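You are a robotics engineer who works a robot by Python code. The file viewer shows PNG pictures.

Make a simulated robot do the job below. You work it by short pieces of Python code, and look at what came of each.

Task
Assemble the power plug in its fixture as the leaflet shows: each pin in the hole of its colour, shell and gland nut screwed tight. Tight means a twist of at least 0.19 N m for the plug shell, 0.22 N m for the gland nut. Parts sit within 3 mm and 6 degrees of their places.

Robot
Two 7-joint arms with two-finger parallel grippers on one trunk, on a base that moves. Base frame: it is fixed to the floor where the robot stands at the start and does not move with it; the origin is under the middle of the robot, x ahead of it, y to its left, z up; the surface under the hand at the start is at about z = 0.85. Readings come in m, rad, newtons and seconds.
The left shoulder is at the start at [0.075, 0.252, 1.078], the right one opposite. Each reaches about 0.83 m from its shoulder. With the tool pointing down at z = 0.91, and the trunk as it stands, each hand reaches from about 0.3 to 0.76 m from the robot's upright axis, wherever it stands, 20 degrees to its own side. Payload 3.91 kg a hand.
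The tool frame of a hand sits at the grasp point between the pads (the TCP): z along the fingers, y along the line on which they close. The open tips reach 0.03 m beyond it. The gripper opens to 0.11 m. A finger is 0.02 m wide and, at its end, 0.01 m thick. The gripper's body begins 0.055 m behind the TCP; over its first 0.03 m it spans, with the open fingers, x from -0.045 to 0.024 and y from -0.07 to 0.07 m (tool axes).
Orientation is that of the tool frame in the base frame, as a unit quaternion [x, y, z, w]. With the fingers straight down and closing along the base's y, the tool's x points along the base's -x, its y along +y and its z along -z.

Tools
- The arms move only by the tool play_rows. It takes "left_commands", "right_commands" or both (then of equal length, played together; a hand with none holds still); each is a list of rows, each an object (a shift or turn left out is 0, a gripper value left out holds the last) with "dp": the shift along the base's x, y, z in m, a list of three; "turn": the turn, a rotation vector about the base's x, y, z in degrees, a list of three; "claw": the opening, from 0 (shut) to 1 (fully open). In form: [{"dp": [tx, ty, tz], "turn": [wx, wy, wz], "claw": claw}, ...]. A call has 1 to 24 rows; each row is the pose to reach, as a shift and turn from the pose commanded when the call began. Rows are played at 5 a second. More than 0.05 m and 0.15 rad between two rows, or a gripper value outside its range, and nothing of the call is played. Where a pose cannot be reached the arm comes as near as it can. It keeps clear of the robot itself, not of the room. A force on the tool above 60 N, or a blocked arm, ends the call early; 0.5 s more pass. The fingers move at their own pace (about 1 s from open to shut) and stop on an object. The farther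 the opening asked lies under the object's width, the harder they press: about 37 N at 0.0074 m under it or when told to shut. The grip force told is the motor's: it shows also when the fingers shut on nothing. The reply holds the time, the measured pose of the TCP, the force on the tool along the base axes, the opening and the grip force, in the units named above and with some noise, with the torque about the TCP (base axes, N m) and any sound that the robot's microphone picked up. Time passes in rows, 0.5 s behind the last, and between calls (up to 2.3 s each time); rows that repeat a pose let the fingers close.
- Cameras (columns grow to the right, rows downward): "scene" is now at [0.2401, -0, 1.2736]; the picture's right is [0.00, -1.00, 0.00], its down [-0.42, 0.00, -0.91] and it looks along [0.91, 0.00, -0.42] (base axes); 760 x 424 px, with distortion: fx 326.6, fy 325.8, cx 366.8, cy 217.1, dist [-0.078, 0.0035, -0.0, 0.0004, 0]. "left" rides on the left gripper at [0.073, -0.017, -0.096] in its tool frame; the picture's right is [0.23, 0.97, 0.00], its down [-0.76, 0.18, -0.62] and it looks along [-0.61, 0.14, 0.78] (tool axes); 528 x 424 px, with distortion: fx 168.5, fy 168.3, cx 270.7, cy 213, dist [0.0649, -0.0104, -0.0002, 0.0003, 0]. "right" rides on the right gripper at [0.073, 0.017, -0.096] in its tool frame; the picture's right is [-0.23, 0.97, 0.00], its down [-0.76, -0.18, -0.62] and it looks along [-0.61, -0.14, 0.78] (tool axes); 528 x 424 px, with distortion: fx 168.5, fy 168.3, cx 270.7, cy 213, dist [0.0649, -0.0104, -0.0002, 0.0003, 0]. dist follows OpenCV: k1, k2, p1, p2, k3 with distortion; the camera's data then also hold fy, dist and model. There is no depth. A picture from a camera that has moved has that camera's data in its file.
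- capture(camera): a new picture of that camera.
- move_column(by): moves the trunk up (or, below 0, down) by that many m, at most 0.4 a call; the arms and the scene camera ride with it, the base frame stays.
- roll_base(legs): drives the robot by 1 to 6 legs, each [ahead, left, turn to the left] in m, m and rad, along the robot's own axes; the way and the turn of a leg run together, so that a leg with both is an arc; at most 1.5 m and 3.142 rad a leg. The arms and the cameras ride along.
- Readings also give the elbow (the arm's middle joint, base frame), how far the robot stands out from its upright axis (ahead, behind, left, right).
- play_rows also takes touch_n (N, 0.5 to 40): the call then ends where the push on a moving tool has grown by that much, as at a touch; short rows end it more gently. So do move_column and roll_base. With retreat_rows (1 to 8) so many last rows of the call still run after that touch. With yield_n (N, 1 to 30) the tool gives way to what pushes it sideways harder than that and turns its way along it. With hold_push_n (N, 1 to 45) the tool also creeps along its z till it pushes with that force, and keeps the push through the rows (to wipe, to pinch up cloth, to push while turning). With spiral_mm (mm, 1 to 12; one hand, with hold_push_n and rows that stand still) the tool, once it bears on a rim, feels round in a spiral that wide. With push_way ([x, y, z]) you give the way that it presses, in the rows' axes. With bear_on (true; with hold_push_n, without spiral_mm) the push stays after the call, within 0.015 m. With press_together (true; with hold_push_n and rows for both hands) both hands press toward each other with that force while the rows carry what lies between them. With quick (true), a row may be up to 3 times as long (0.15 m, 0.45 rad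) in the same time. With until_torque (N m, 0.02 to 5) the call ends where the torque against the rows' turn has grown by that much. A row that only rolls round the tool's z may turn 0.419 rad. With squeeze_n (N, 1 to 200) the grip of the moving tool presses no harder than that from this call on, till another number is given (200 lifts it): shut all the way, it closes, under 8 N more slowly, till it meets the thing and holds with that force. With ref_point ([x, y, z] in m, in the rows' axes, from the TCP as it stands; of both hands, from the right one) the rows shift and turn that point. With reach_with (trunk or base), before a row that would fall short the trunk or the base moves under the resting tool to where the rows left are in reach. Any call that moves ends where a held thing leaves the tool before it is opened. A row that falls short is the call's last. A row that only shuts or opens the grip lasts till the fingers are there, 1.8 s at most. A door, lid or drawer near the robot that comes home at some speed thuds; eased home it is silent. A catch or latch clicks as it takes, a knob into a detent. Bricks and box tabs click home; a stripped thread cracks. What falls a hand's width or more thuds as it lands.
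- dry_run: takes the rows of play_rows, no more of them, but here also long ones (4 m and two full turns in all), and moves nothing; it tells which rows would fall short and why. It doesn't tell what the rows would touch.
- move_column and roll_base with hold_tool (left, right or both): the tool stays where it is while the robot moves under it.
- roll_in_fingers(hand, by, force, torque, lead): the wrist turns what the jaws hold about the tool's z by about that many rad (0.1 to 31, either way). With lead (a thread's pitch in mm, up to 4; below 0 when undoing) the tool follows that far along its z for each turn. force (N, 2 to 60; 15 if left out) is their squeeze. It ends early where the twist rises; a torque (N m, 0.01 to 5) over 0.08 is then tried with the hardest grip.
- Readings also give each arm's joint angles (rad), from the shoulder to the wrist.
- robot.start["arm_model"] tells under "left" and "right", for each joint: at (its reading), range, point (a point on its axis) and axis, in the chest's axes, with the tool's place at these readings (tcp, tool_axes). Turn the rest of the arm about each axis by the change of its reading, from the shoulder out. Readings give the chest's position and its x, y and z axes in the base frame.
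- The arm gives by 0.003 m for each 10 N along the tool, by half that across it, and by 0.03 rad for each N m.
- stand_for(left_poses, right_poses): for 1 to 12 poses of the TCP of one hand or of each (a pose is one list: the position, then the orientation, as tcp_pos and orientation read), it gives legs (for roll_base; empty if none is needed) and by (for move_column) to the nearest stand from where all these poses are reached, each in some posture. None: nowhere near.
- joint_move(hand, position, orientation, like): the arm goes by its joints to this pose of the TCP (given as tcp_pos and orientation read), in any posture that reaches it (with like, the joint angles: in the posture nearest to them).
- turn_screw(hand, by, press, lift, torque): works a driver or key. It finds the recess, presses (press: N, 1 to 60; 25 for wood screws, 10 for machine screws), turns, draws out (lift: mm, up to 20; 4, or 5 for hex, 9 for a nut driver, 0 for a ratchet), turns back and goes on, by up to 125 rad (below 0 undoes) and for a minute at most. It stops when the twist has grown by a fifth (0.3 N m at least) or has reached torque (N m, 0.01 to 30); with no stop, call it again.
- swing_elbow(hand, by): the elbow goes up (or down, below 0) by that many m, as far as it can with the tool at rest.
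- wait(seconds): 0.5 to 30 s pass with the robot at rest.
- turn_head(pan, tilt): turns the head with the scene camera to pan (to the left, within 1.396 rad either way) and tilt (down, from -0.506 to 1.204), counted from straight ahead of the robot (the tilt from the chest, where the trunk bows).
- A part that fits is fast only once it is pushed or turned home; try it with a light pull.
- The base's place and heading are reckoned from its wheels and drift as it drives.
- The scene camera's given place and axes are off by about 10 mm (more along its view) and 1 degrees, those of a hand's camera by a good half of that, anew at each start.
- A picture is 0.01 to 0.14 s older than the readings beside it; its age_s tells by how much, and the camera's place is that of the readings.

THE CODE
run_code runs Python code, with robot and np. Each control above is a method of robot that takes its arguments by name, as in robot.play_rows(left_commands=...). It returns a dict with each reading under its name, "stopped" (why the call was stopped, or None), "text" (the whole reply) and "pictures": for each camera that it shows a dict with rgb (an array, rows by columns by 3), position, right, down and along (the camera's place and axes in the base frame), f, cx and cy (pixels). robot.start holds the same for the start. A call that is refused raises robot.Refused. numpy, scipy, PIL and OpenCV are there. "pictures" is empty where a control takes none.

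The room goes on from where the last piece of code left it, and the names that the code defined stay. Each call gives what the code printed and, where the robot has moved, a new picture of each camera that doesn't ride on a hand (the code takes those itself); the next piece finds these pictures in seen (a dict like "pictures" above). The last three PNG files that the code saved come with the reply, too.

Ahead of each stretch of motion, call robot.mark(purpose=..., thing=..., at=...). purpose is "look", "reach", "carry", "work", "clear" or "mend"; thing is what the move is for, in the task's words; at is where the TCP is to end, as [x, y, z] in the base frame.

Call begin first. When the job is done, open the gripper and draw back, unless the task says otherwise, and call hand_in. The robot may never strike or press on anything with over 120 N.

Request:
begin()

```text
The code runs in /workdir/runs/start0.
clock: 0.0
left_tcp_pos: [0.3371, 0.1435, 1.1867]
left_orientation: [0.0, 1.0, -0.001, 0.0]
left_ft_force: [-0.4, 0.8, 0.4]
left_wrist_torque: [0.01, -0.03, -0.03]
left_gripper_width: 0.1102
left_finger_force: 0.1
left_joint angles: [2.642, 0.595, -1.171, 1.937, 2.29, -1.99, 1.593]
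left_elbow: [0.3201, 0.4182, 1.2335]
right_tcp_pos: [0.3879, -0.1883, 1.1934]
right_orientation: [0.0, 1.0, 0.0, 0.0]
right_ft_force: [0.4, -0.1, -0.3]
right_wrist_torque: [0.0, -0.01, 0.02]
right_gripper_width: 0.1099
right_finger_force: 0.1
right_joint angles: [2.712, 0.702, -1.339, 1.812, -0.925, 2.011, -1.827]
right_elbow: [0.2945, -0.4446, 1.2357]
trunk travel left (down, up): [-0.341, 0.173]
robot x, y, heading: [0.0021, 0.0022, -0.001]
stands out: [0.434, 0.308, 0.488, 0.516]
chest position: [0.0563, 0.0002, 1.0881]
chest axes: [[0.8546, 0.0, -0.5193], [0.0, 1.0, 0.0], [0.5193, 0.0, 0.8546]]
head pan, tilt: [0.0, 0.436]
at 0 s; pictures: scene
```

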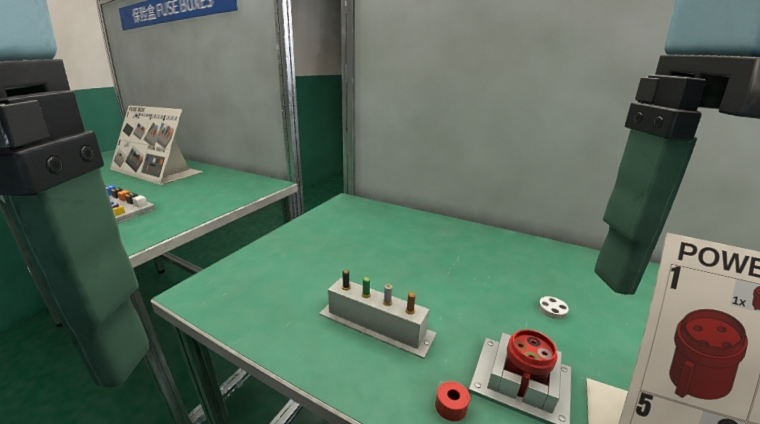

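```python
from PIL import Image
import cv2
def save(p,name,scale=1):
    im=Image.fromarray(p['rgb'])
    if scale!=1: im=im.resize((int(im.width*scale),int(im.height*scale)),Image.LANCZOS)
    im.save(name)
print(robot.start.keys())
print(robot.start['arm_model'])
for c in ['scene','left','right']:
    r=robot.capture(camera=c)
    p=r['pictures'][c]
    print({k:v for k,v in p.items() if k!='rgb'})
    save(p,c+'.png',2)
```

```text
dict_keys(['stopped', 'text', 'clock', 'left_tcp_pos', 'left_orientation', 'left_ft_force', 'left_wrist_torque', 'left_gripper_width', 'left_finger_force', 'left_joint angles', 'left_elbow', 'right_tcp_pos', 'right_orientation', 'right_ft_force', 'right_wrist_torque', 'right_gripper_width', 'right_finger_force', 'right_joint angles', 'right_elbow', 'trunk travel left (down, up)', 'robot x, y, heading', 'stands out', 'chest position', 'chest axes', 'head pan, tilt', 'pictures', 'arm_model'])
{'left': {'at': [2.6426, 0.59586, -1.17129, 1.93662, 2.28987, -1.98968, 1.59418], 'range': [[-1.15192, 2.96706], [-0.40143, 2.56563], [-2.56563, 2.56563], [0.03491, 2.51327], [-2.86234, 2.86234], [-2.00713, 2.00713], [-3.00197, 3.00197]], 'point': [[0.02, 0.182, 0.0], [0.02, 0.252, 0.0], [0.0595, 0.308, 0.0726], [0.149, 0.4159, 0.2611], [0.1365, 0.3337, 0.3215], [0.0886, 0.1431, 0.3921], [0.1171, 0.143, 0.3451]], 'axis': [[0.0, -1.0, 0.0], [-0.8781, 0.0, 0.4785], [-0.396, -0.5613, -0.7267], [0.9134, -0.3219, -0.2492], [0.2295, 0.9128, -0.3378], [-0.8546, 0.0229, -0.5187], [-0.5188, 0.0012, 0.8549]], 'slides': [False, False, False, False, False, False, False], 'tcp': [0.1871, 0.1428, 0.2296], 'tool_axes': [[-0.8549, -0.0005, -0.5188], [0.0001, 1.0, -0.0013], [0.5188, -0.0012, -0.8549]]}, 'right': {'at': [2.71259, 0.70215, -1.33937, 1.81095, -0.92433, 2.00992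, -1.82788], 'range': [[-1.15192, 2.96706], [-0.40143, 2.56563], [-2.56563, 2.56563], [0.03491, 2.51327], [-2.86234, 2.86234], [-2.00713, 2.00713], [-3.00197, 3.00197]], 'point': [[0.02, -0.182, 0.0], [0.02, -0.252, 0.0], [0.0517, -0.3165, 0.0693], [0.1273, -0.4447, 0.251], [0.1345, -0.3721, 0.3235], [0.1295, -0.1893, 0.4244], [0.1581, -0.1893, 0.3774]], 'axis': [[0.0, -1.0, 0.0], [0.9094, 0.0, -0.416], [0.3176, -0.6459, 0.6942], [-0.9468, -0.1751, 0.2702], [-0.0241, 0.8754, 0.4828], [-0.8266, 0.2542, -0.5022], [0.5192, 0.0, -0.8546]], 'slides': [False, False, False, False, False, False, False], 'tcp': [0.2282, -0.1893, 0.262], 'tool_axes': [[-0.8546, -0.0001, -0.5192], [0.0, 1.0, 0.0], [0.5192, 0.0, -0.8546]]}}
{'position': array([ 0.2401, -0.    ,  1.2736]), 'right': array([ 0., -1.,  0.]), 'down': array([-0.4223,  0.    , -0.9065]), 'along': array([ 0.9065,  0.    , -0.4223]), 'f': 326.6, 'cx': 366.8, 'cy': 217.1, 'fy': 325.8, 'dist': array([-0.078 ,  0.0035, -0.    ,  0.0004,  0.    ]), 'model': 'radial', 'age_s': 0.102}
{'position': array([0.2629, 0.1272, 1.2828]), 'right': array([-0.2275,  0.9738, -0.0024]), 'down': array([0.7616, 0.1794, 0.6227]), 'along': array([ 0.6067,  0.1398, -0.7826]), 'f': 168.5, 'cx': 270.7, 'cy': 213.0, 'fy': 168.3, 'dist': array([ 0.0649, -0.0104, -0.0002,  0.0003,  0.    ]), 'model': 'radial', 'age_s': 0.114}
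{'position': array([ 0.3164, -0.1718,  1.2885]), 'right': array([ 0.2267,  0.974 , -0.    ]), 'down': array([ 0.7626, -0.1774,  0.622 ]), 'along': array([ 0.6058, -0.1411, -0.783 ]), 'f': 168.5, 'cx': 270.7, 'cy': 213.0, 'fy': 168.3, 'dist': array([ 0.0649, -0.0104, -0.0002,  0.0003,  0.    ]), 'model': 'radial', 'age_s': 0.096}
at 0 s; pictures: scene.png, left.png, right.png
```

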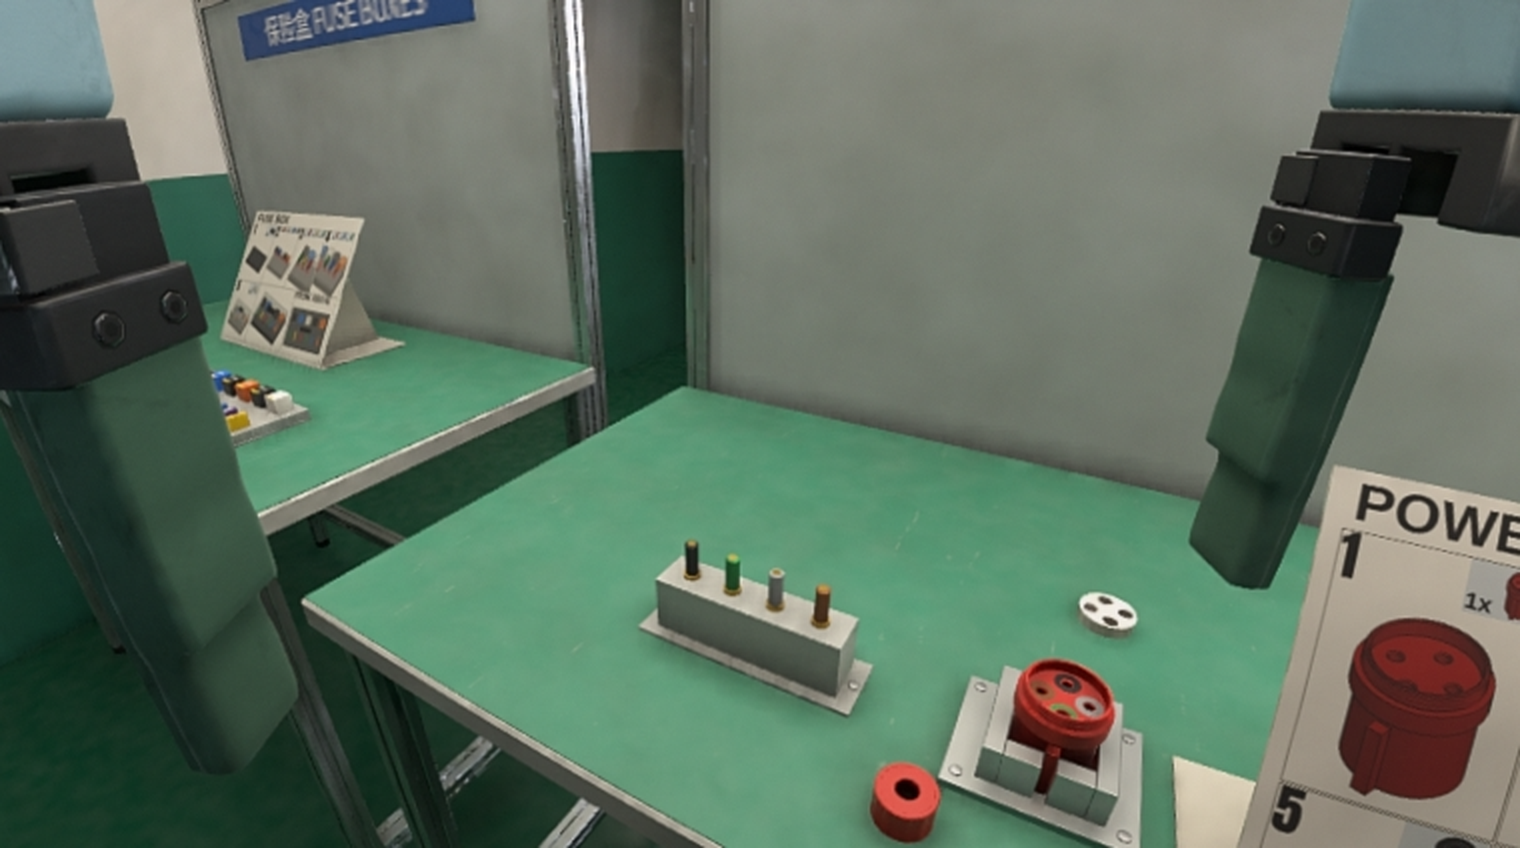

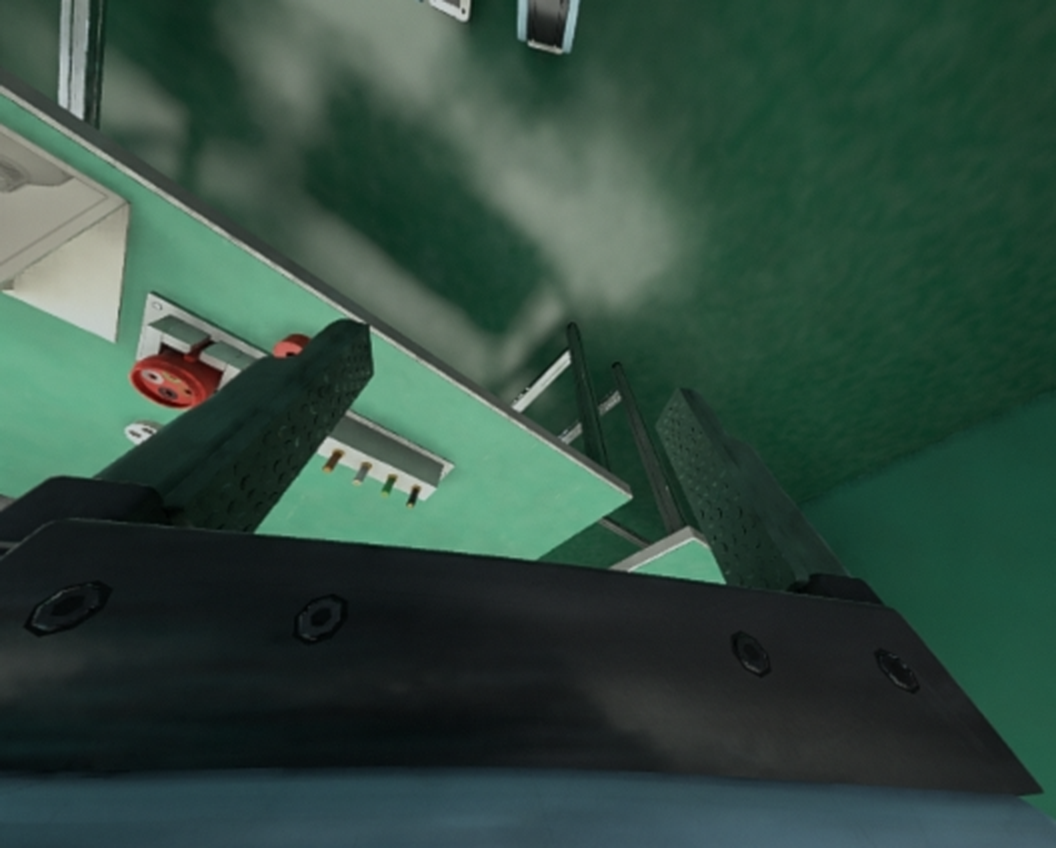

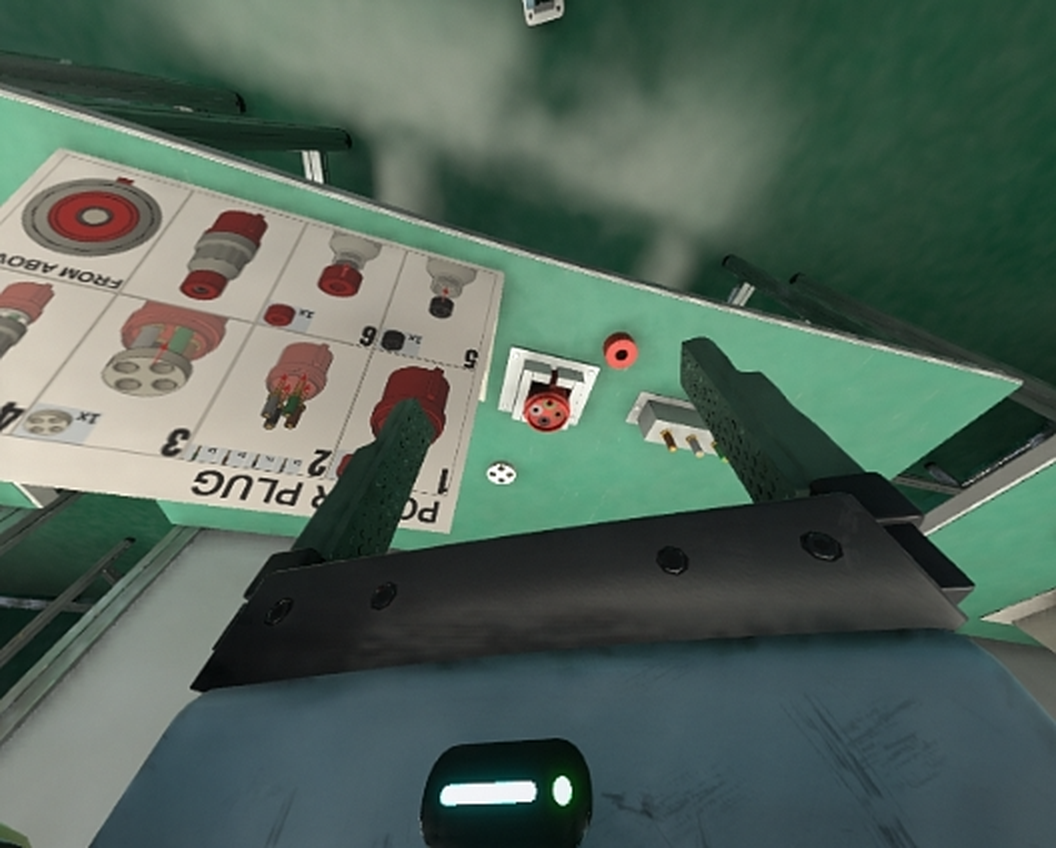

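```python
pics={'s0':robot.capture(camera='scene')['pictures']['scene'],'r0':robot.capture(camera='right')['pictures']['right'],'l0':robot.capture(camera='left')['pictures']['left']}
im=Image.fromarray(pics['r0']['rgb']).rotate(180).crop((250,130,528,380)); im.resize((im.width*5,im.height*5),Image.LANCZOS).save('r0c.png')
robot.mark(purpose='look',thing='leaflet',at=[0.388,-0.188,1.193])
r=robot.turn_head(pan=-0.85,tilt=0.65)
print(r['text'])
p=robot.capture(camera='scene')['pictures']['scene']; pics['s1']=p
save(p,'scene.png',2)
```

```text
clock: 1.0
left_tcp_pos: [0.3371, 0.1436, 1.1868]
left_orientation: [0.0, 1.0, -0.001, 0.0]
left_ft_force: [-0.7, -0.3, 0.3]
left_wrist_torque: [-0.02, 0.0, -0.02]
left_gripper_width: 0.1102
left_finger_force: 0.0
left_joint angles: [2.642, 0.595, -1.171, 1.937, 2.29, -1.99, 1.593]
left_elbow: [0.3201, 0.4182, 1.2335]
right_tcp_pos: [0.3879, -0.1882, 1.1934]
right_orientation: [0.0, 1.0, 0.0, 0.0]
right_ft_force: [-0.1, -0.7, 0.4]
right_wrist_torque: [-0.01, -0.03, -0.01]
right_gripper_width: 0.1099
right_finger_force: 0.1
right_joint angles: [2.712, 0.702, -1.339, 1.812, -0.925, 2.011, -1.827]
right_elbow: [0.2945, -0.4446, 1.2357]
trunk travel left (down, up): [-0.341, 0.173]
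robot x, y, heading: [0.0021, 0.0022, -0.001]
stands out: [0.434, 0.308, 0.488, 0.516]
chest position: [0.0563, 0.0002, 1.0881]
chest axes: [[0.8546, 0.0, -0.5193], [0.0, 1.0, 0.0], [0.5193, 0.0, 0.8546]]
head pan, tilt: [0.0, 0.436]
cut short: leg 1
at 1 s; pictures: scene, r0c.png, scene.png
```

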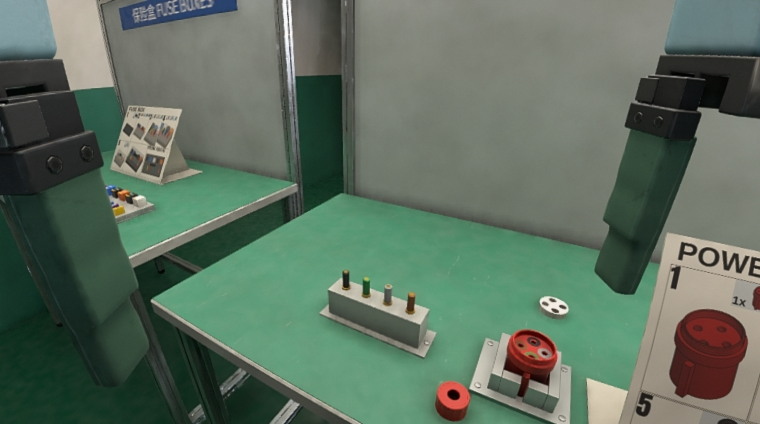

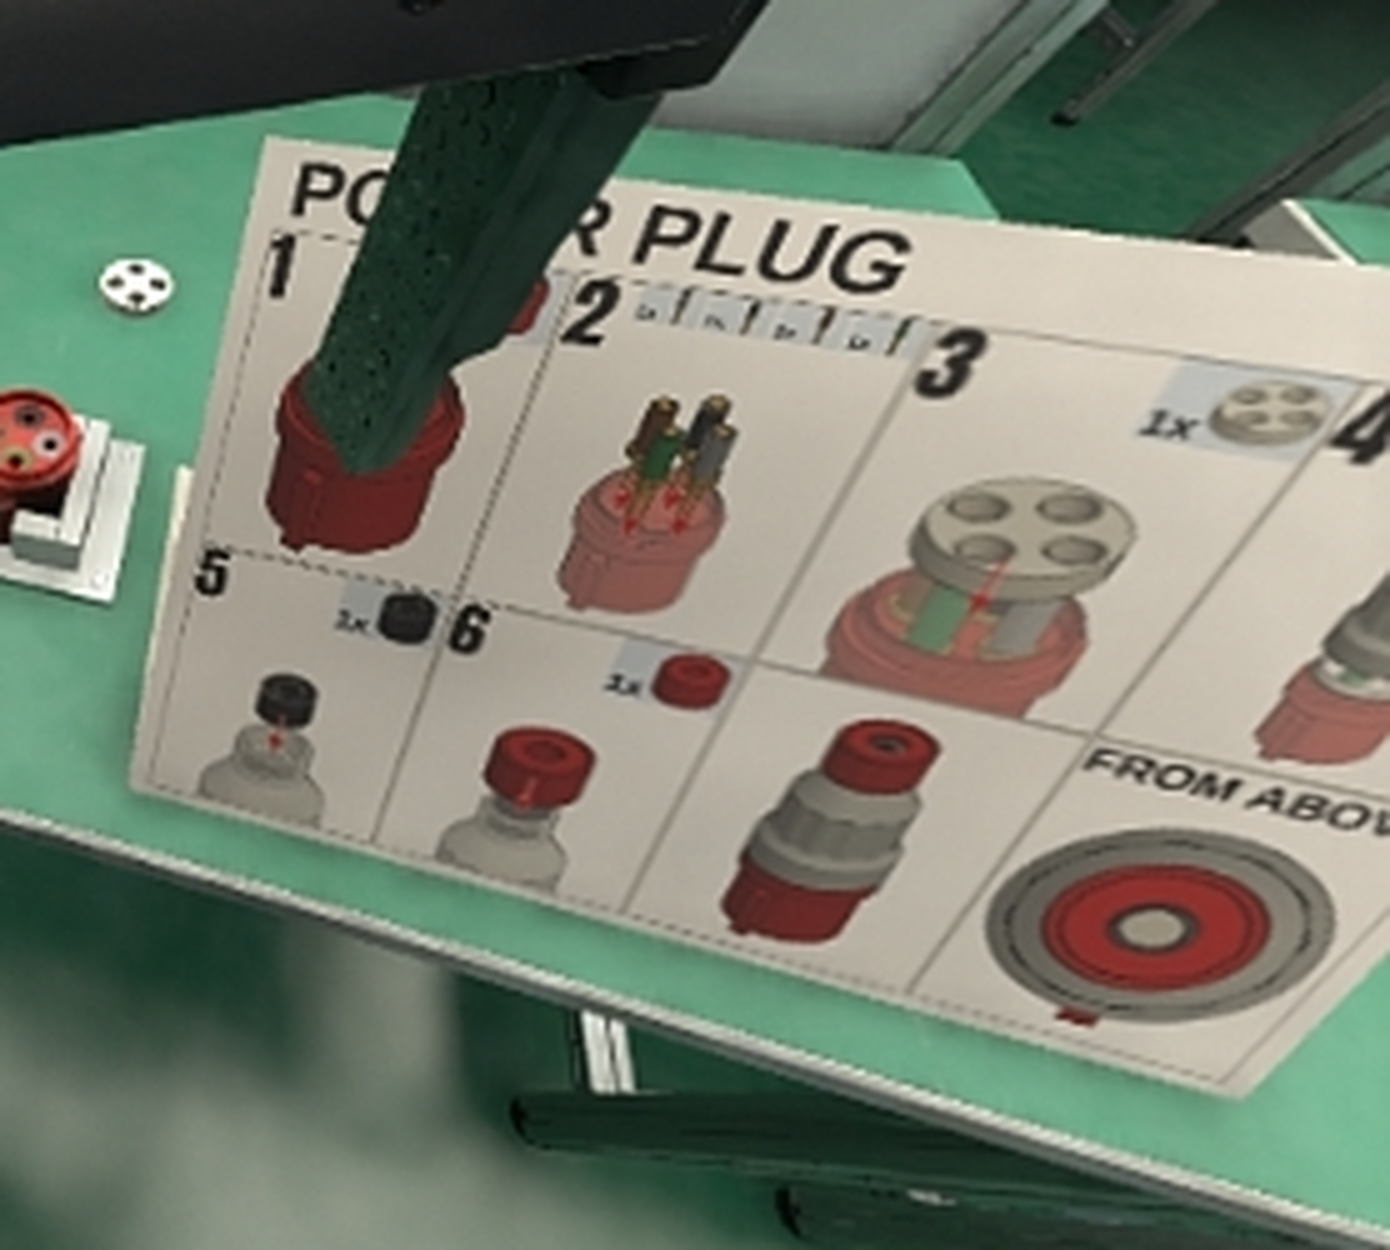

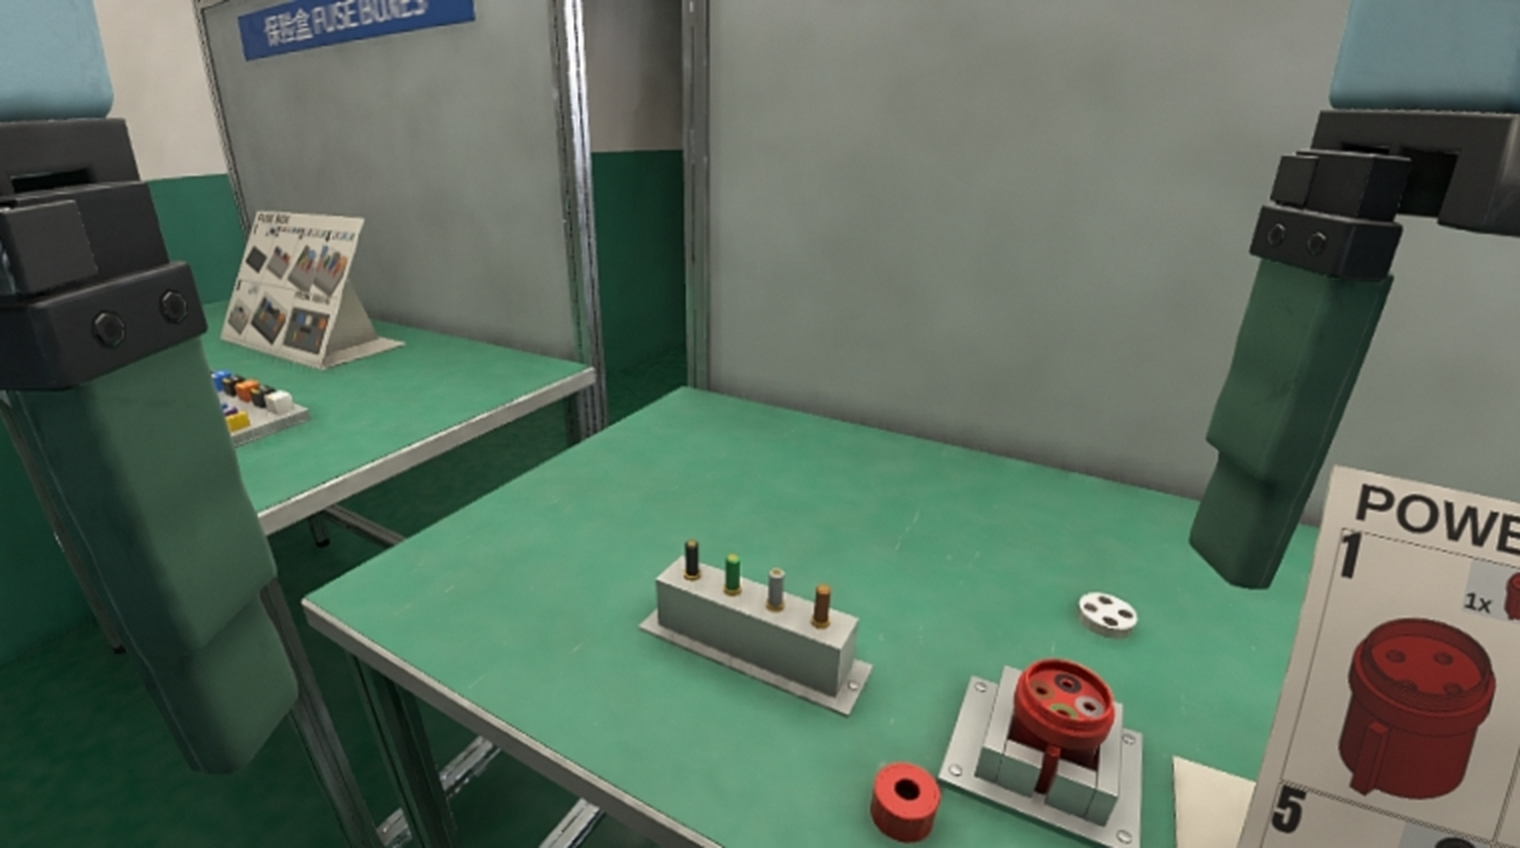

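```python
print(r['stopped'], [k for k in r.keys()])
from scipy.spatial.transform import Rotation as Rot
np.set_printoptions(precision=4,suppress=True,linewidth=150)
def Kof(p): return np.array([[p['f'],0,p['cx']],[0,p['fy'],p['cy']],[0,0,1.]])
def Rof(p):
    R=np.stack([p['right'],p['down'],p['along']],1)
    u,s,vt=np.linalg.svd(R); return u@vt
def ray(p,u,v):
    n=cv2.undistortPointsIter(np.array([[[u,v]]],float),Kof(p),np.array(p['dist'],float),None,None,(3,50,1e-9))[0,0]
    d=Rof(p)@np.array([n[0],n[1],1]); return np.array(p['position']),d/np.linalg.norm(d)
def onz(p,u,v,z):
    o,d=ray(p,u,v); return o+d*(z-o[2])/d[2]
def proj(p,X):
    X=np.atleast_2d(np.array(X,float)); c=(X-p['position'])@Rof(p)
    return cv2.projectPoints(c,np.zeros(3),np.zeros(3),Kof(p),np.array(p['dist'],float))[0][:,0]
def tri(obs):
    A=np.zeros((3,3));b=np.zeros(3)
    for p,u,v in obs:
        o,d=ray(p,u,v);M=np.eye(3)-np.outer(d,d);A+=M;b+=M@o
    X=np.linalg.solve(A,b)
    return X,[np.round(proj(p,X)[0]-[u,v],1) for p,u,v in obs]
s0,r0,l0=pics['s0'],pics['r0'],pics['l0']
for n,(u,v) in dict(cornerFL=(305,600),cornerBL=(688,387),front=(725,846),back=(1190,497),nut=(904,818),disc=(1107,620),fixFL=(940,780),fixBL=(972,677),fixBR=(1142,733),rackFL=(640,627),rackFR=(849,713),rackBR=(872,665),leafBL=(1173,757)).items():
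    print(n,onz(s0,u/2,v/2,0.85))
print(tri([(s0,305/2,600/2),(r0,1021/2,381/2),(l0,632/2,496/2)]))
print(tri([(s0,1107/2,610/2),(r0,501/2,473/2)]))
print('body',tri([(s0,1065/2,692/2),(r0,547/2,411/2),(l0,170/2,385/2)]))
print('leaf TL',tri([(s0,1335/2,466/2),(r0,449/2,532/2)]))
for n,(u,v) in dict(leafBL=(504,271),leafBR=(60,149),edge=(0,92),edge2=(600,268),backR=(172,523),leafback=(485,402)).items():
    print(n,onz(r0,u/2,v/2,0.85))
```

```text
None ['stopped', 'text', 'clock', 'left_tcp_pos', 'left_orientation', 'left_ft_force', 'left_wrist_torque', 'left_gripper_width', 'left_finger_force', 'left_joint angles', 'left_elbow', 'right_tcp_pos', 'right_orientation', 'right_ft_force', 'right_wrist_torque', 'right_gripper_width', 'right_finger_force', 'right_joint angles', 'right_elbow', 'trunk travel left (down, up)', 'robot x, y, heading', 'stands out', 'chest position', 'chest axes', 'head pan, tilt', 'cut short', 'pictures']
cornerFL [0.7477 0.4376 0.85  ]
cornerBL [1.3533 0.083  0.85  ]
front [0.5034 0.0058 0.85  ]
back [ 0.9531 -0.6007  0.85  ]
nut [ 0.5221 -0.1172  0.85  ]
disc [ 0.7205 -0.363   0.85  ]
fixFL [ 0.5515 -0.1503  0.85  ]
fixBL [ 0.6516 -0.2058  0.85  ]
fixBR [ 0.5863 -0.3241  0.85  ]
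rackFL [0.7173 0.0884 0.85  ]
rackFR [ 0.6149 -0.0932  0.85  ]
rackBR [ 0.6678 -0.1216  0.85  ]
leafBL [ 0.5624 -0.3364  0.85  ]
(array([0.7217, 0.4124, 0.862 ]), [array([2.8, 4. ]), array([3. , 0.5]), array([0.4, 1.3])])
(array([ 0.6903, -0.3305,  0.8979]), [array([-2.1, -4.1]), array([-1. , -2.1])])
body (array([ 0.5552, -0.2215,  0.9458]), [array([-0.5, -6.9]), array([-0.5, -1.4]), array([ 1.7, -2.1])])
leaf TL (array([ 0.4994, -0.2842,  1.1427]), [array([-3.6, -6.4]), array([-1.8, -4.4])])
leafBL [ 0.413  -0.2406  0.85  ]
leafBR [ 0.2238 -0.6208  0.85  ]
edge [ 0.1817 -0.63    0.85  ]
edge2 [ 0.4361 -0.1277  0.85  ]
backR [ 0.73  -1.027  0.85 ]
leafback [ 0.5887 -0.3261  0.85  ]
at 1 s; pictures: none, as the robot has not moved
```

```python
def crop(p,box,name,s=6,rot=False):
    im=Image.fromarray(p['rgb']).crop(box); im=im.resize((im.width*s,im.height*s),Image.BICUBIC)
    if rot: im=im.rotate(180)
    im.save(name)
def avgcap(c,n=6):
    ps=[robot.capture(camera=c)['pictures'][c] for i in range(n)]
    p=dict(ps[-1]); p['rgb']=np.clip(np.mean([q['rgb'].astype(float) for q in ps],0)+.5,0,255).astype(np.uint8)
    for k in ['position','right','down','along']: p[k]=np.mean([q[k] for q in ps],0)
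    return p
l0=pics['l0']=avgcap('left'); r0=pics['r0']=avgcap('right'); s0=pics['s0']=avgcap('scene')
crop(l0,(0,40,240,300),'a.png',5)
crop(s0,(420,270,660,424),'b.png',6)
crop(r0,(0,60,260,280),'c.png',6,True)
print(onz(l0,3,250,0.87), onz(l0,57,170,0.85), onz(l0,65,102,0.85))
print(robot.capture(camera='left')['text'])
```

```text
[ 0.9531 -0.6582  0.87  ] [ 0.587  -0.3651  0.85  ] [ 0.4117 -0.2728  0.85  ]
taken
at 1 s; pictures: a.png, b.png, c.png
```

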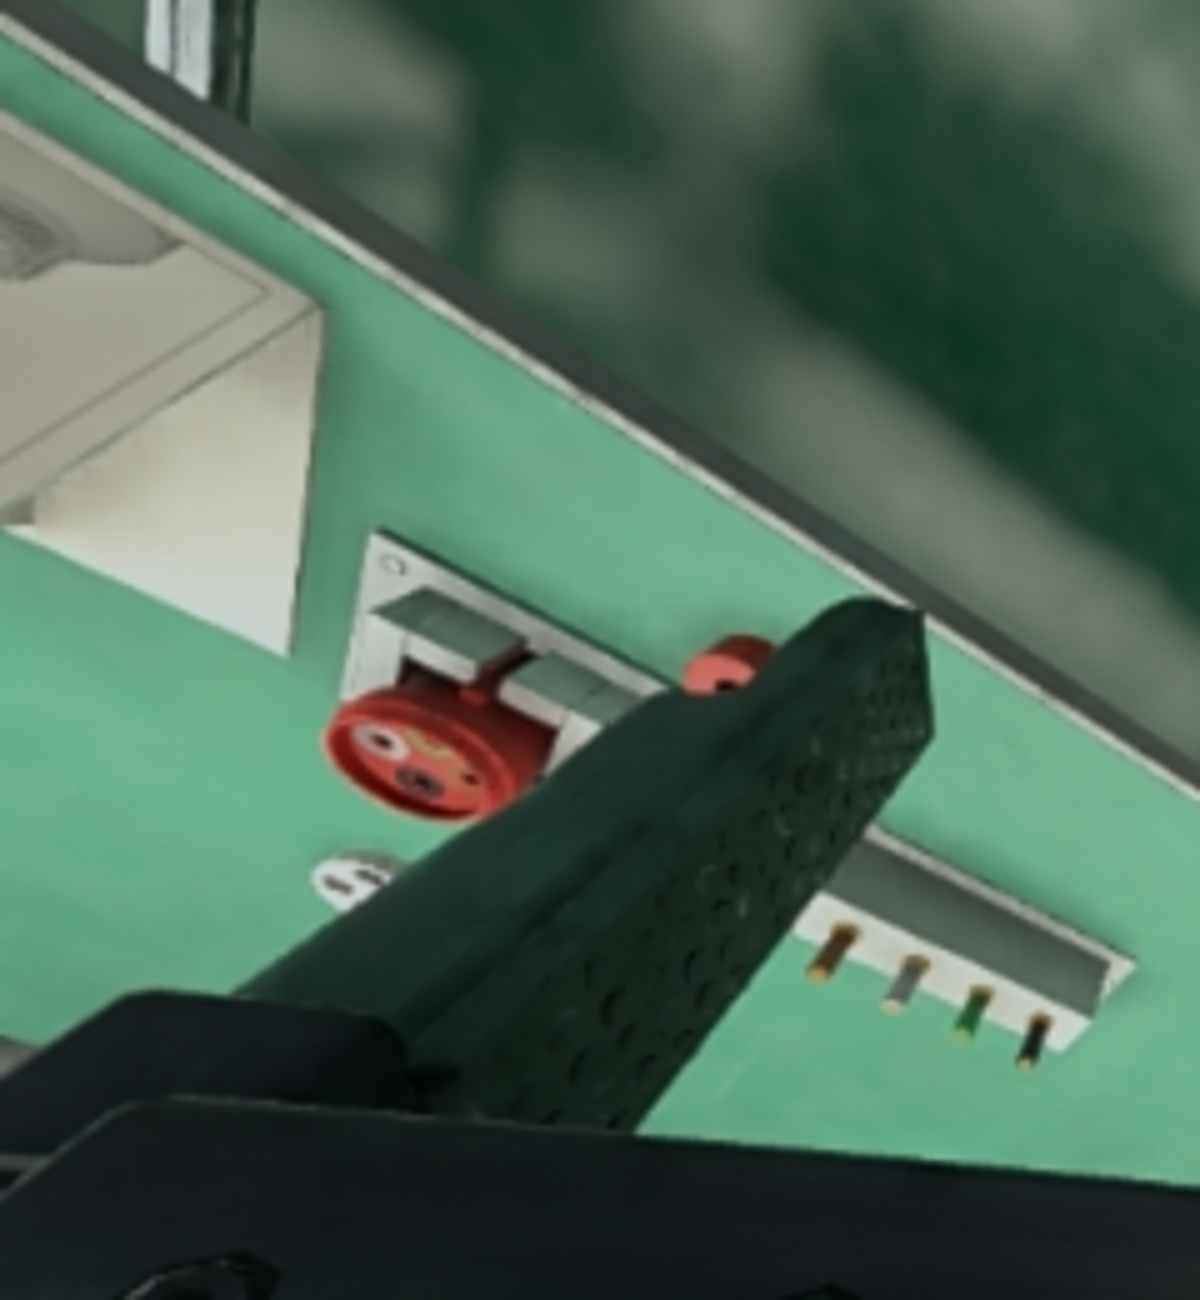

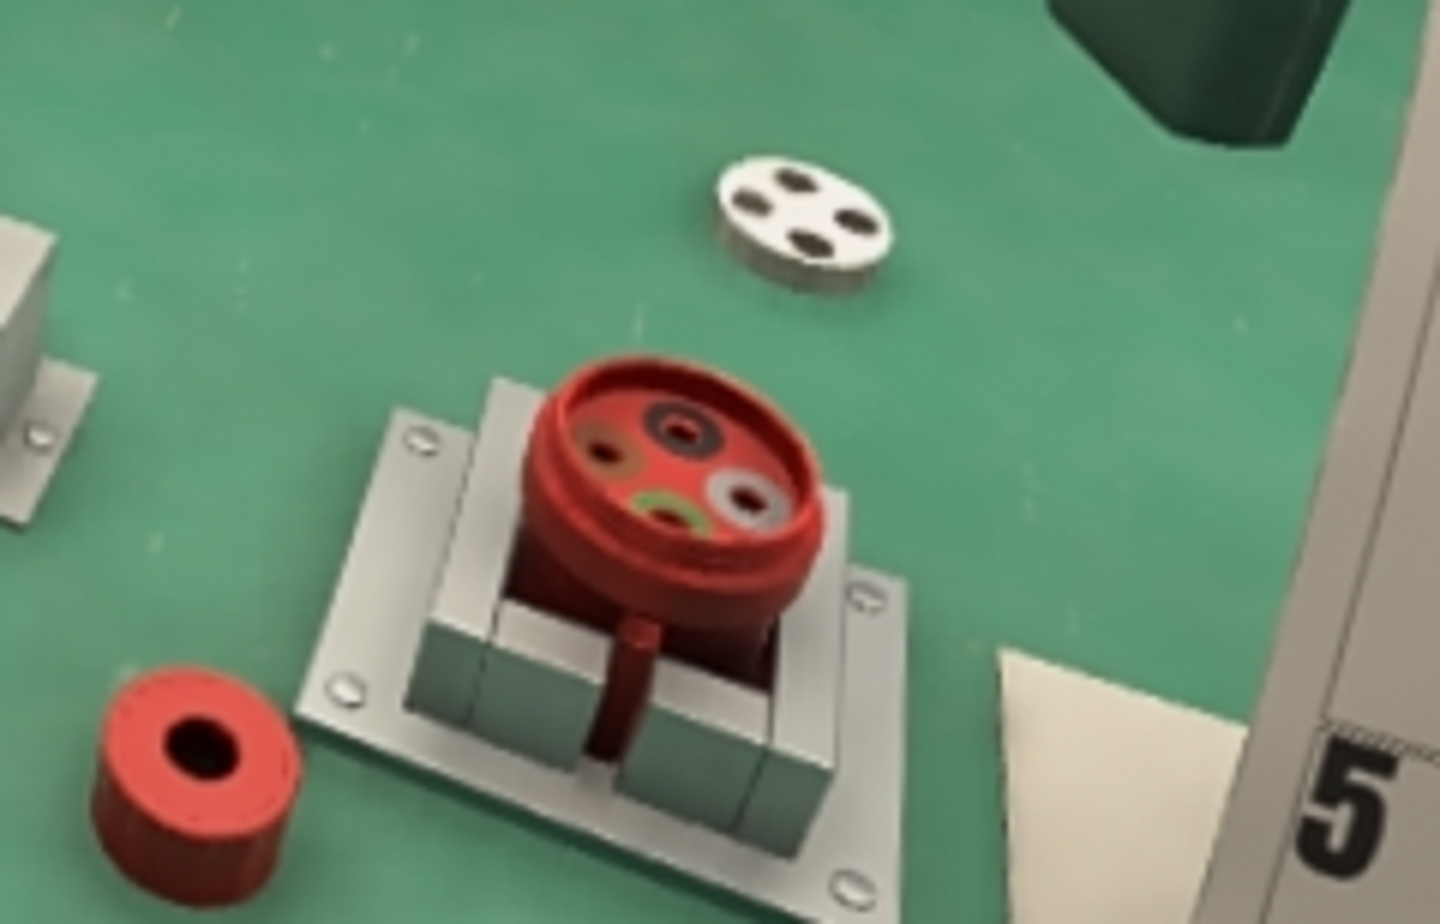

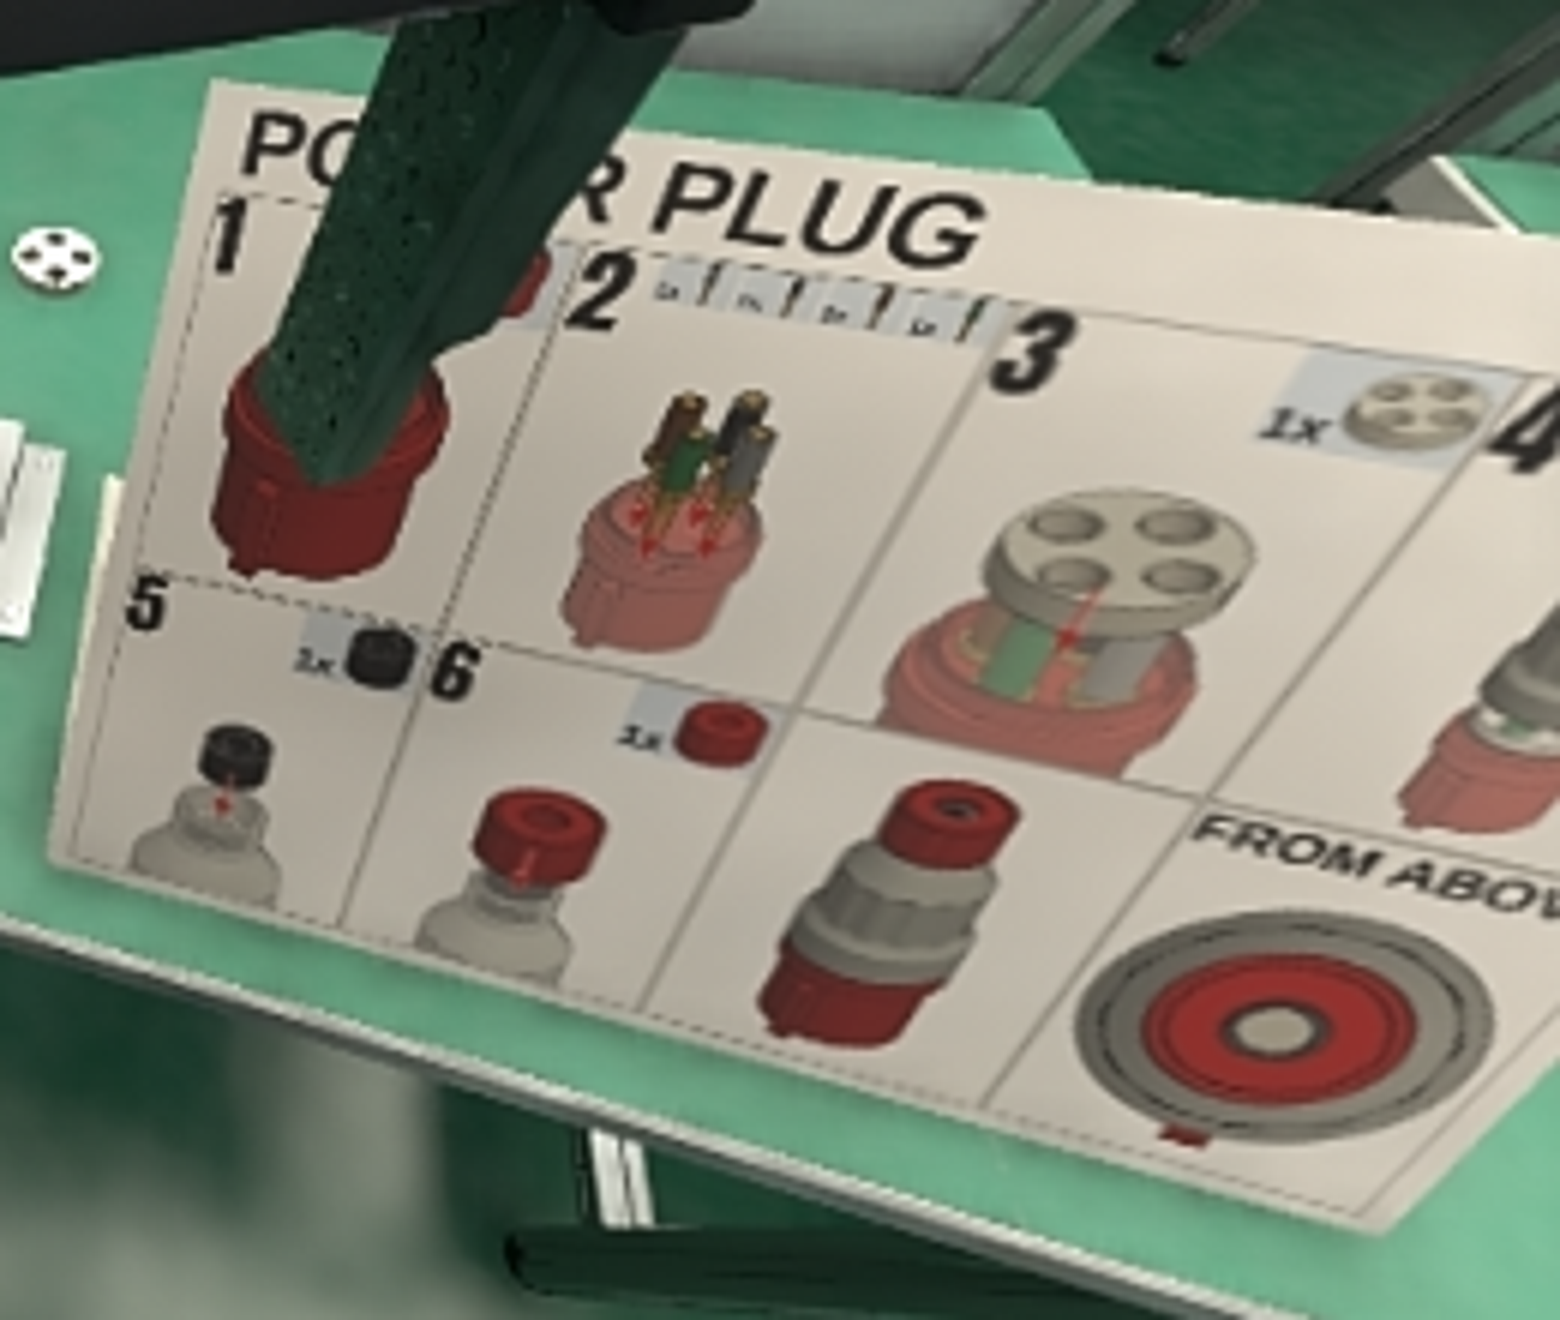

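```python
th=np.radians(-28); U=np.array([np.cos(th),np.sin(th),0]); V=np.array([-np.sin(th),np.cos(th),0])
def ortho(p,z,ur,vr,res,U=U,V=V,O=np.zeros(3),grid=None):
    us=np.arange(ur[1],ur[0],-res); vs=np.arange(vr[1],vr[0],-res)
    P=us[:,None,None]*U+vs[None,:,None]*V+np.array([O[0],O[1],z])
    c=(P.reshape(-1,3)-p['position'])@Rof(p)
    x=c[:,0]/c[:,2]; y=c[:,1]/c[:,2]; r2=x*x+y*y; k1,k2,p1,p2,k3=p['dist']
    g=1+k1*r2+k2*r2*r2+k3*r2**3
    xd=x*g+2*p1*x*y+p2*(r2+2*x*x); yd=y*g+p1*(r2+2*y*y)+2*p2*x*y
    mx=xd*p['f']+p['cx']; my=yd*p['fy']+p['cy']; bad=(c[:,2]<=0)|(r2>5); mx[bad]=-99
    im=cv2.remap(p['rgb'],mx.reshape(P.shape[:2]).astype(np.float32),my.reshape(P.shape[:2]).astype(np.float32),cv2.INTER_CUBIC)
    if grid:
        for u in np.arange(np.ceil(ur[0]/grid)*grid,ur[1],grid):
            j=int(round((ur[1]-u)/res)); cv2.line(im,(0,j),(im.shape[1],j),(255,255,0),1); cv2.putText(im,'%.3f'%u,(0,j-2),0,0.4,(0,0,255),1)
        for v in np.arange(np.ceil(vr[0]/grid)*grid,vr[1],grid):
            i=int(round((vr[1]-v)/res)); cv2.line(im,(i,0),(i,im.shape[0]),(255,255,0),1); cv2.putText(im,'%.3f'%v,(i+2,12),0,0.4,(0,0,255),1)
    return im
Image.fromarray(np.vstack([ortho(p,0.85,(0.35,1.25),(-0.8,0.9),0.002,grid=0.1) for p in (s0,l0,r0)])).save('a.png')
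```

```text
at 1 s; pictures: a.png
```

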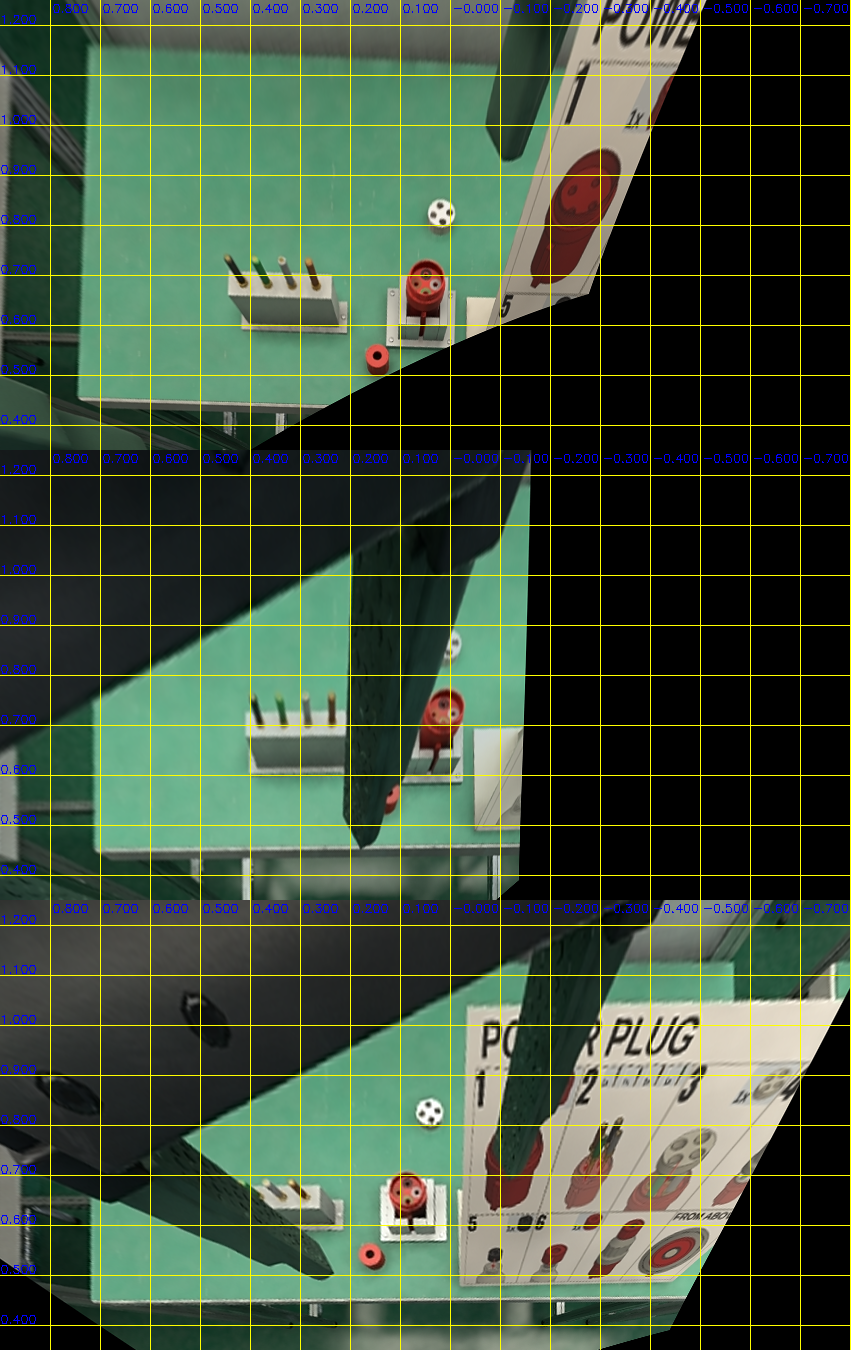

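```python
for z in (0,0.1,0.2): print(z,onz(l0,548/2,50/2,z),onz(l0,465/2,20/2,z),onz(r0,545/2,22/2,z))
AM=robot.start['arm_model']
def fk(side,q,chest):
    m=AM[side]; R=np.eye(3); t=np.zeros(3); pts=[]
    for i in range(7):
        p=np.array(m['point'][i]); a=np.array(m['axis'][i]); a=a/np.linalg.norm(a)
        pts.append(R@p+t)
        Ri=Rot.from_rotvec(a*(q[i]-m['at'][i])).as_matrix()
        t=t+R@(p-Ri@p); R=R@Ri
    pts.append(R@np.array(m['tcp'])+t)
    C=np.array(chest[1]).T; c=np.array(chest[0])
    return np.array([C@p+c for p in pts]), C@R@np.array(m['tool_axes']).T
ch=(r['chest position'],r['chest axes'])
for s in ('left','right'):
    P,R=fk(s,r[s+'_joint angles'],ch); print(P,R,np.linalg.norm(np.diff(P,axis=0),axis=1))
def B(u,v,z): return u*U+v*V+np.array([0,0,z])
def Q(yaw): return (Rot.from_euler('z',yaw,degrees=True)*Rot.from_quat([0,1,0,0])).as_quat()
def pose(p,yaw): return [float(x) for x in list(p)+list(Q(yaw))]
L=[pose(B(0.62,0.38,0.95),-28),pose(B(0.62,0.07,0.95),-28),pose(B(0.62,0.07,1.08),-28),pose(B(0.815,0.04,0.885),-28),pose(B(0.53,0.16,0.885),-28)]
print(robot.stand_for(left_poses=L)['text'])
print(robot.stand_for(left_poses=L+[pose(B(0.78,-0.2,0.9),-70)])['text'])
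```

```text
0 [0.0845 0.099  0.    ] [ 0.0859 -0.106   0.    ] [ 0.0988 -0.1127  0.    ]
0.1 [0.0984 0.1012 0.1   ] [ 0.0997 -0.0878  0.1   ] [ 0.1157 -0.1173  0.1   ]
0.2 [0.1123 0.1034 0.2   ] [ 0.1135 -0.0696  0.2   ] [ 0.1326 -0.1219  0.2   ]
[[0.0734 0.1822 1.0777]
 [0.0734 0.2522 1.0777]
 [0.1449 0.3081 1.1192]
 [0.3194 0.4159 1.2338]
 [0.34   0.3336 1.2919]
 [0.3356 0.143  1.377 ]
 [0.3355 0.1429 1.322 ]
 [0.3353 0.1428 1.187 ]] [[-1.      0.0018 -0.001 ]
 [ 0.0019  1.     -0.0004]
 [ 0.001  -0.0004 -1.    ]] [0.07   0.0998 0.2349 0.1028 0.2088 0.055  0.1351]
[[ 0.0734 -0.1818  1.0777]
 [ 0.0734 -0.2518  1.0777]
 [ 0.1365 -0.3163  1.1204]
 [ 0.2955 -0.4445  1.2364]
 [ 0.3393 -0.3718  1.2946]
 [ 0.3872 -0.1889  1.3833]
 [ 0.3873 -0.189   1.3283]
 [ 0.3873 -0.1892  1.1932]] [[-1.      0.0001  0.0001]
 [ 0.      1.     -0.0018]
 [-0.0001 -0.0018 -1.    ]] [0.07   0.0998 0.2349 0.1029 0.2089 0.055  0.135 ]
legs: [[0.15, -0.3, 0.0], [0.0, 0.0, -0.262]]
by: 0.0
legs: [[0.15, -0.375, 0.0], [0.0, 0.0, -0.262]]
by: 0.0
at 1 s; pictures: scene
```

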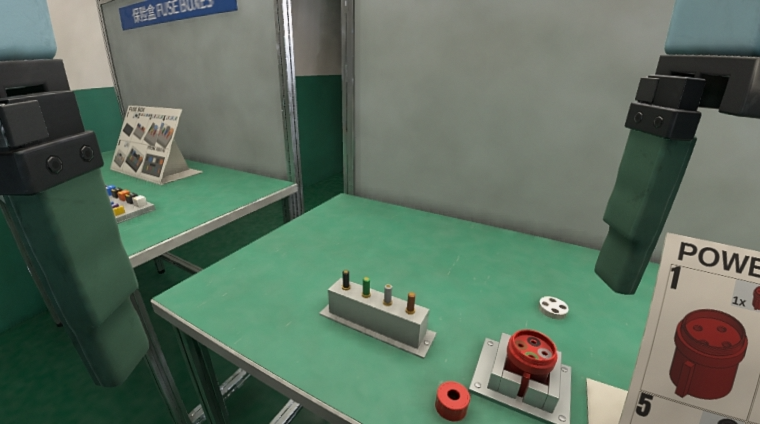

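```python
robot.mark(purpose='reach',thing='pins and fixture on the bench',at=[0.337,0.1435,1.287])
r=robot.move_column(by=0.10)
print(r['text'])
```

```text
clock: 2.8
left_tcp_pos: [0.3378, 0.1431, 1.2851]
left_orientation: [0.0, 1.0, 0.0, -0.002]
left_ft_force: [0.1, -0.1, -0.1]
left_wrist_torque: [0.01, 0.02, 0.01]
left_gripper_width: 0.1102
left_finger_force: 0.1
left_joint angles: [2.44, 0.583, -1.178, 1.883, 2.225, -2.012, 1.539]
left_elbow: [0.3067, 0.4113, 1.3273]
right_tcp_pos: [0.3883, -0.1889, 1.2918]
right_orientation: [0.0, 1.0, -0.001, -0.002]
right_ft_force: [0.2, -0.1, 0.1]
right_wrist_torque: [0.0, 0.01, -0.04]
right_gripper_width: 0.1099
right_finger_force: 0.0
right_joint angles: [2.525, 0.681, -1.363, 1.751, -0.979, 2.011, -1.888]
right_elbow: [0.2811, -0.438, 1.3385]
trunk travel left (down, up): [-0.441, 0.073]
robot x, y, heading: [0.0022, 0.0022, -0.001]
stands out: [0.437, 0.28, 0.484, 0.511]
chest position: [0.0326, 0.0005, 1.1889]
chest axes: [[0.9269, 0.0, -0.3753], [0.0, 1.0, 0.0], [0.3753, 0.0, 0.9269]]
head pan, tilt: [0.0, 0.436]
at 3 s; pictures: scene
```

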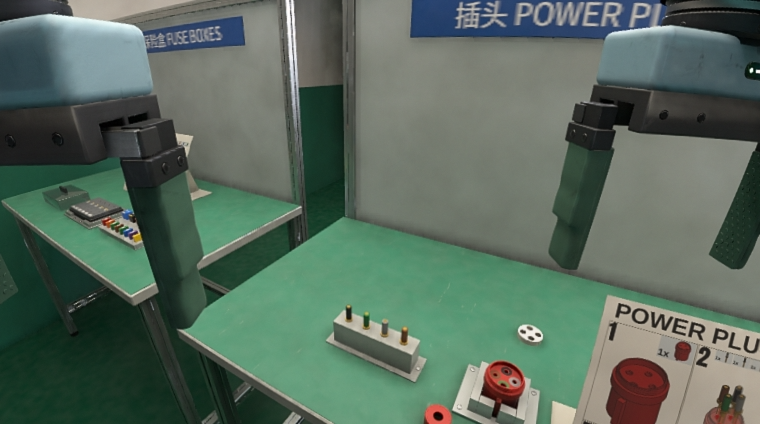

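```python
l1=pics['l1']=avgcap('left'); r1=pics['r1']=avgcap('right'); s1=pics['s1']=avgcap('scene')
crop(r1,(0,0,400,300),'a.png',4,True)
crop(l1,(0,0,400,300),'b.png',3,True)
print(s1['position'],s1['along'])
```

```text
[0.1979 0.     1.3854] [ 0.9061  0.     -0.4231]
at 3 s; pictures: a.png, b.png
```

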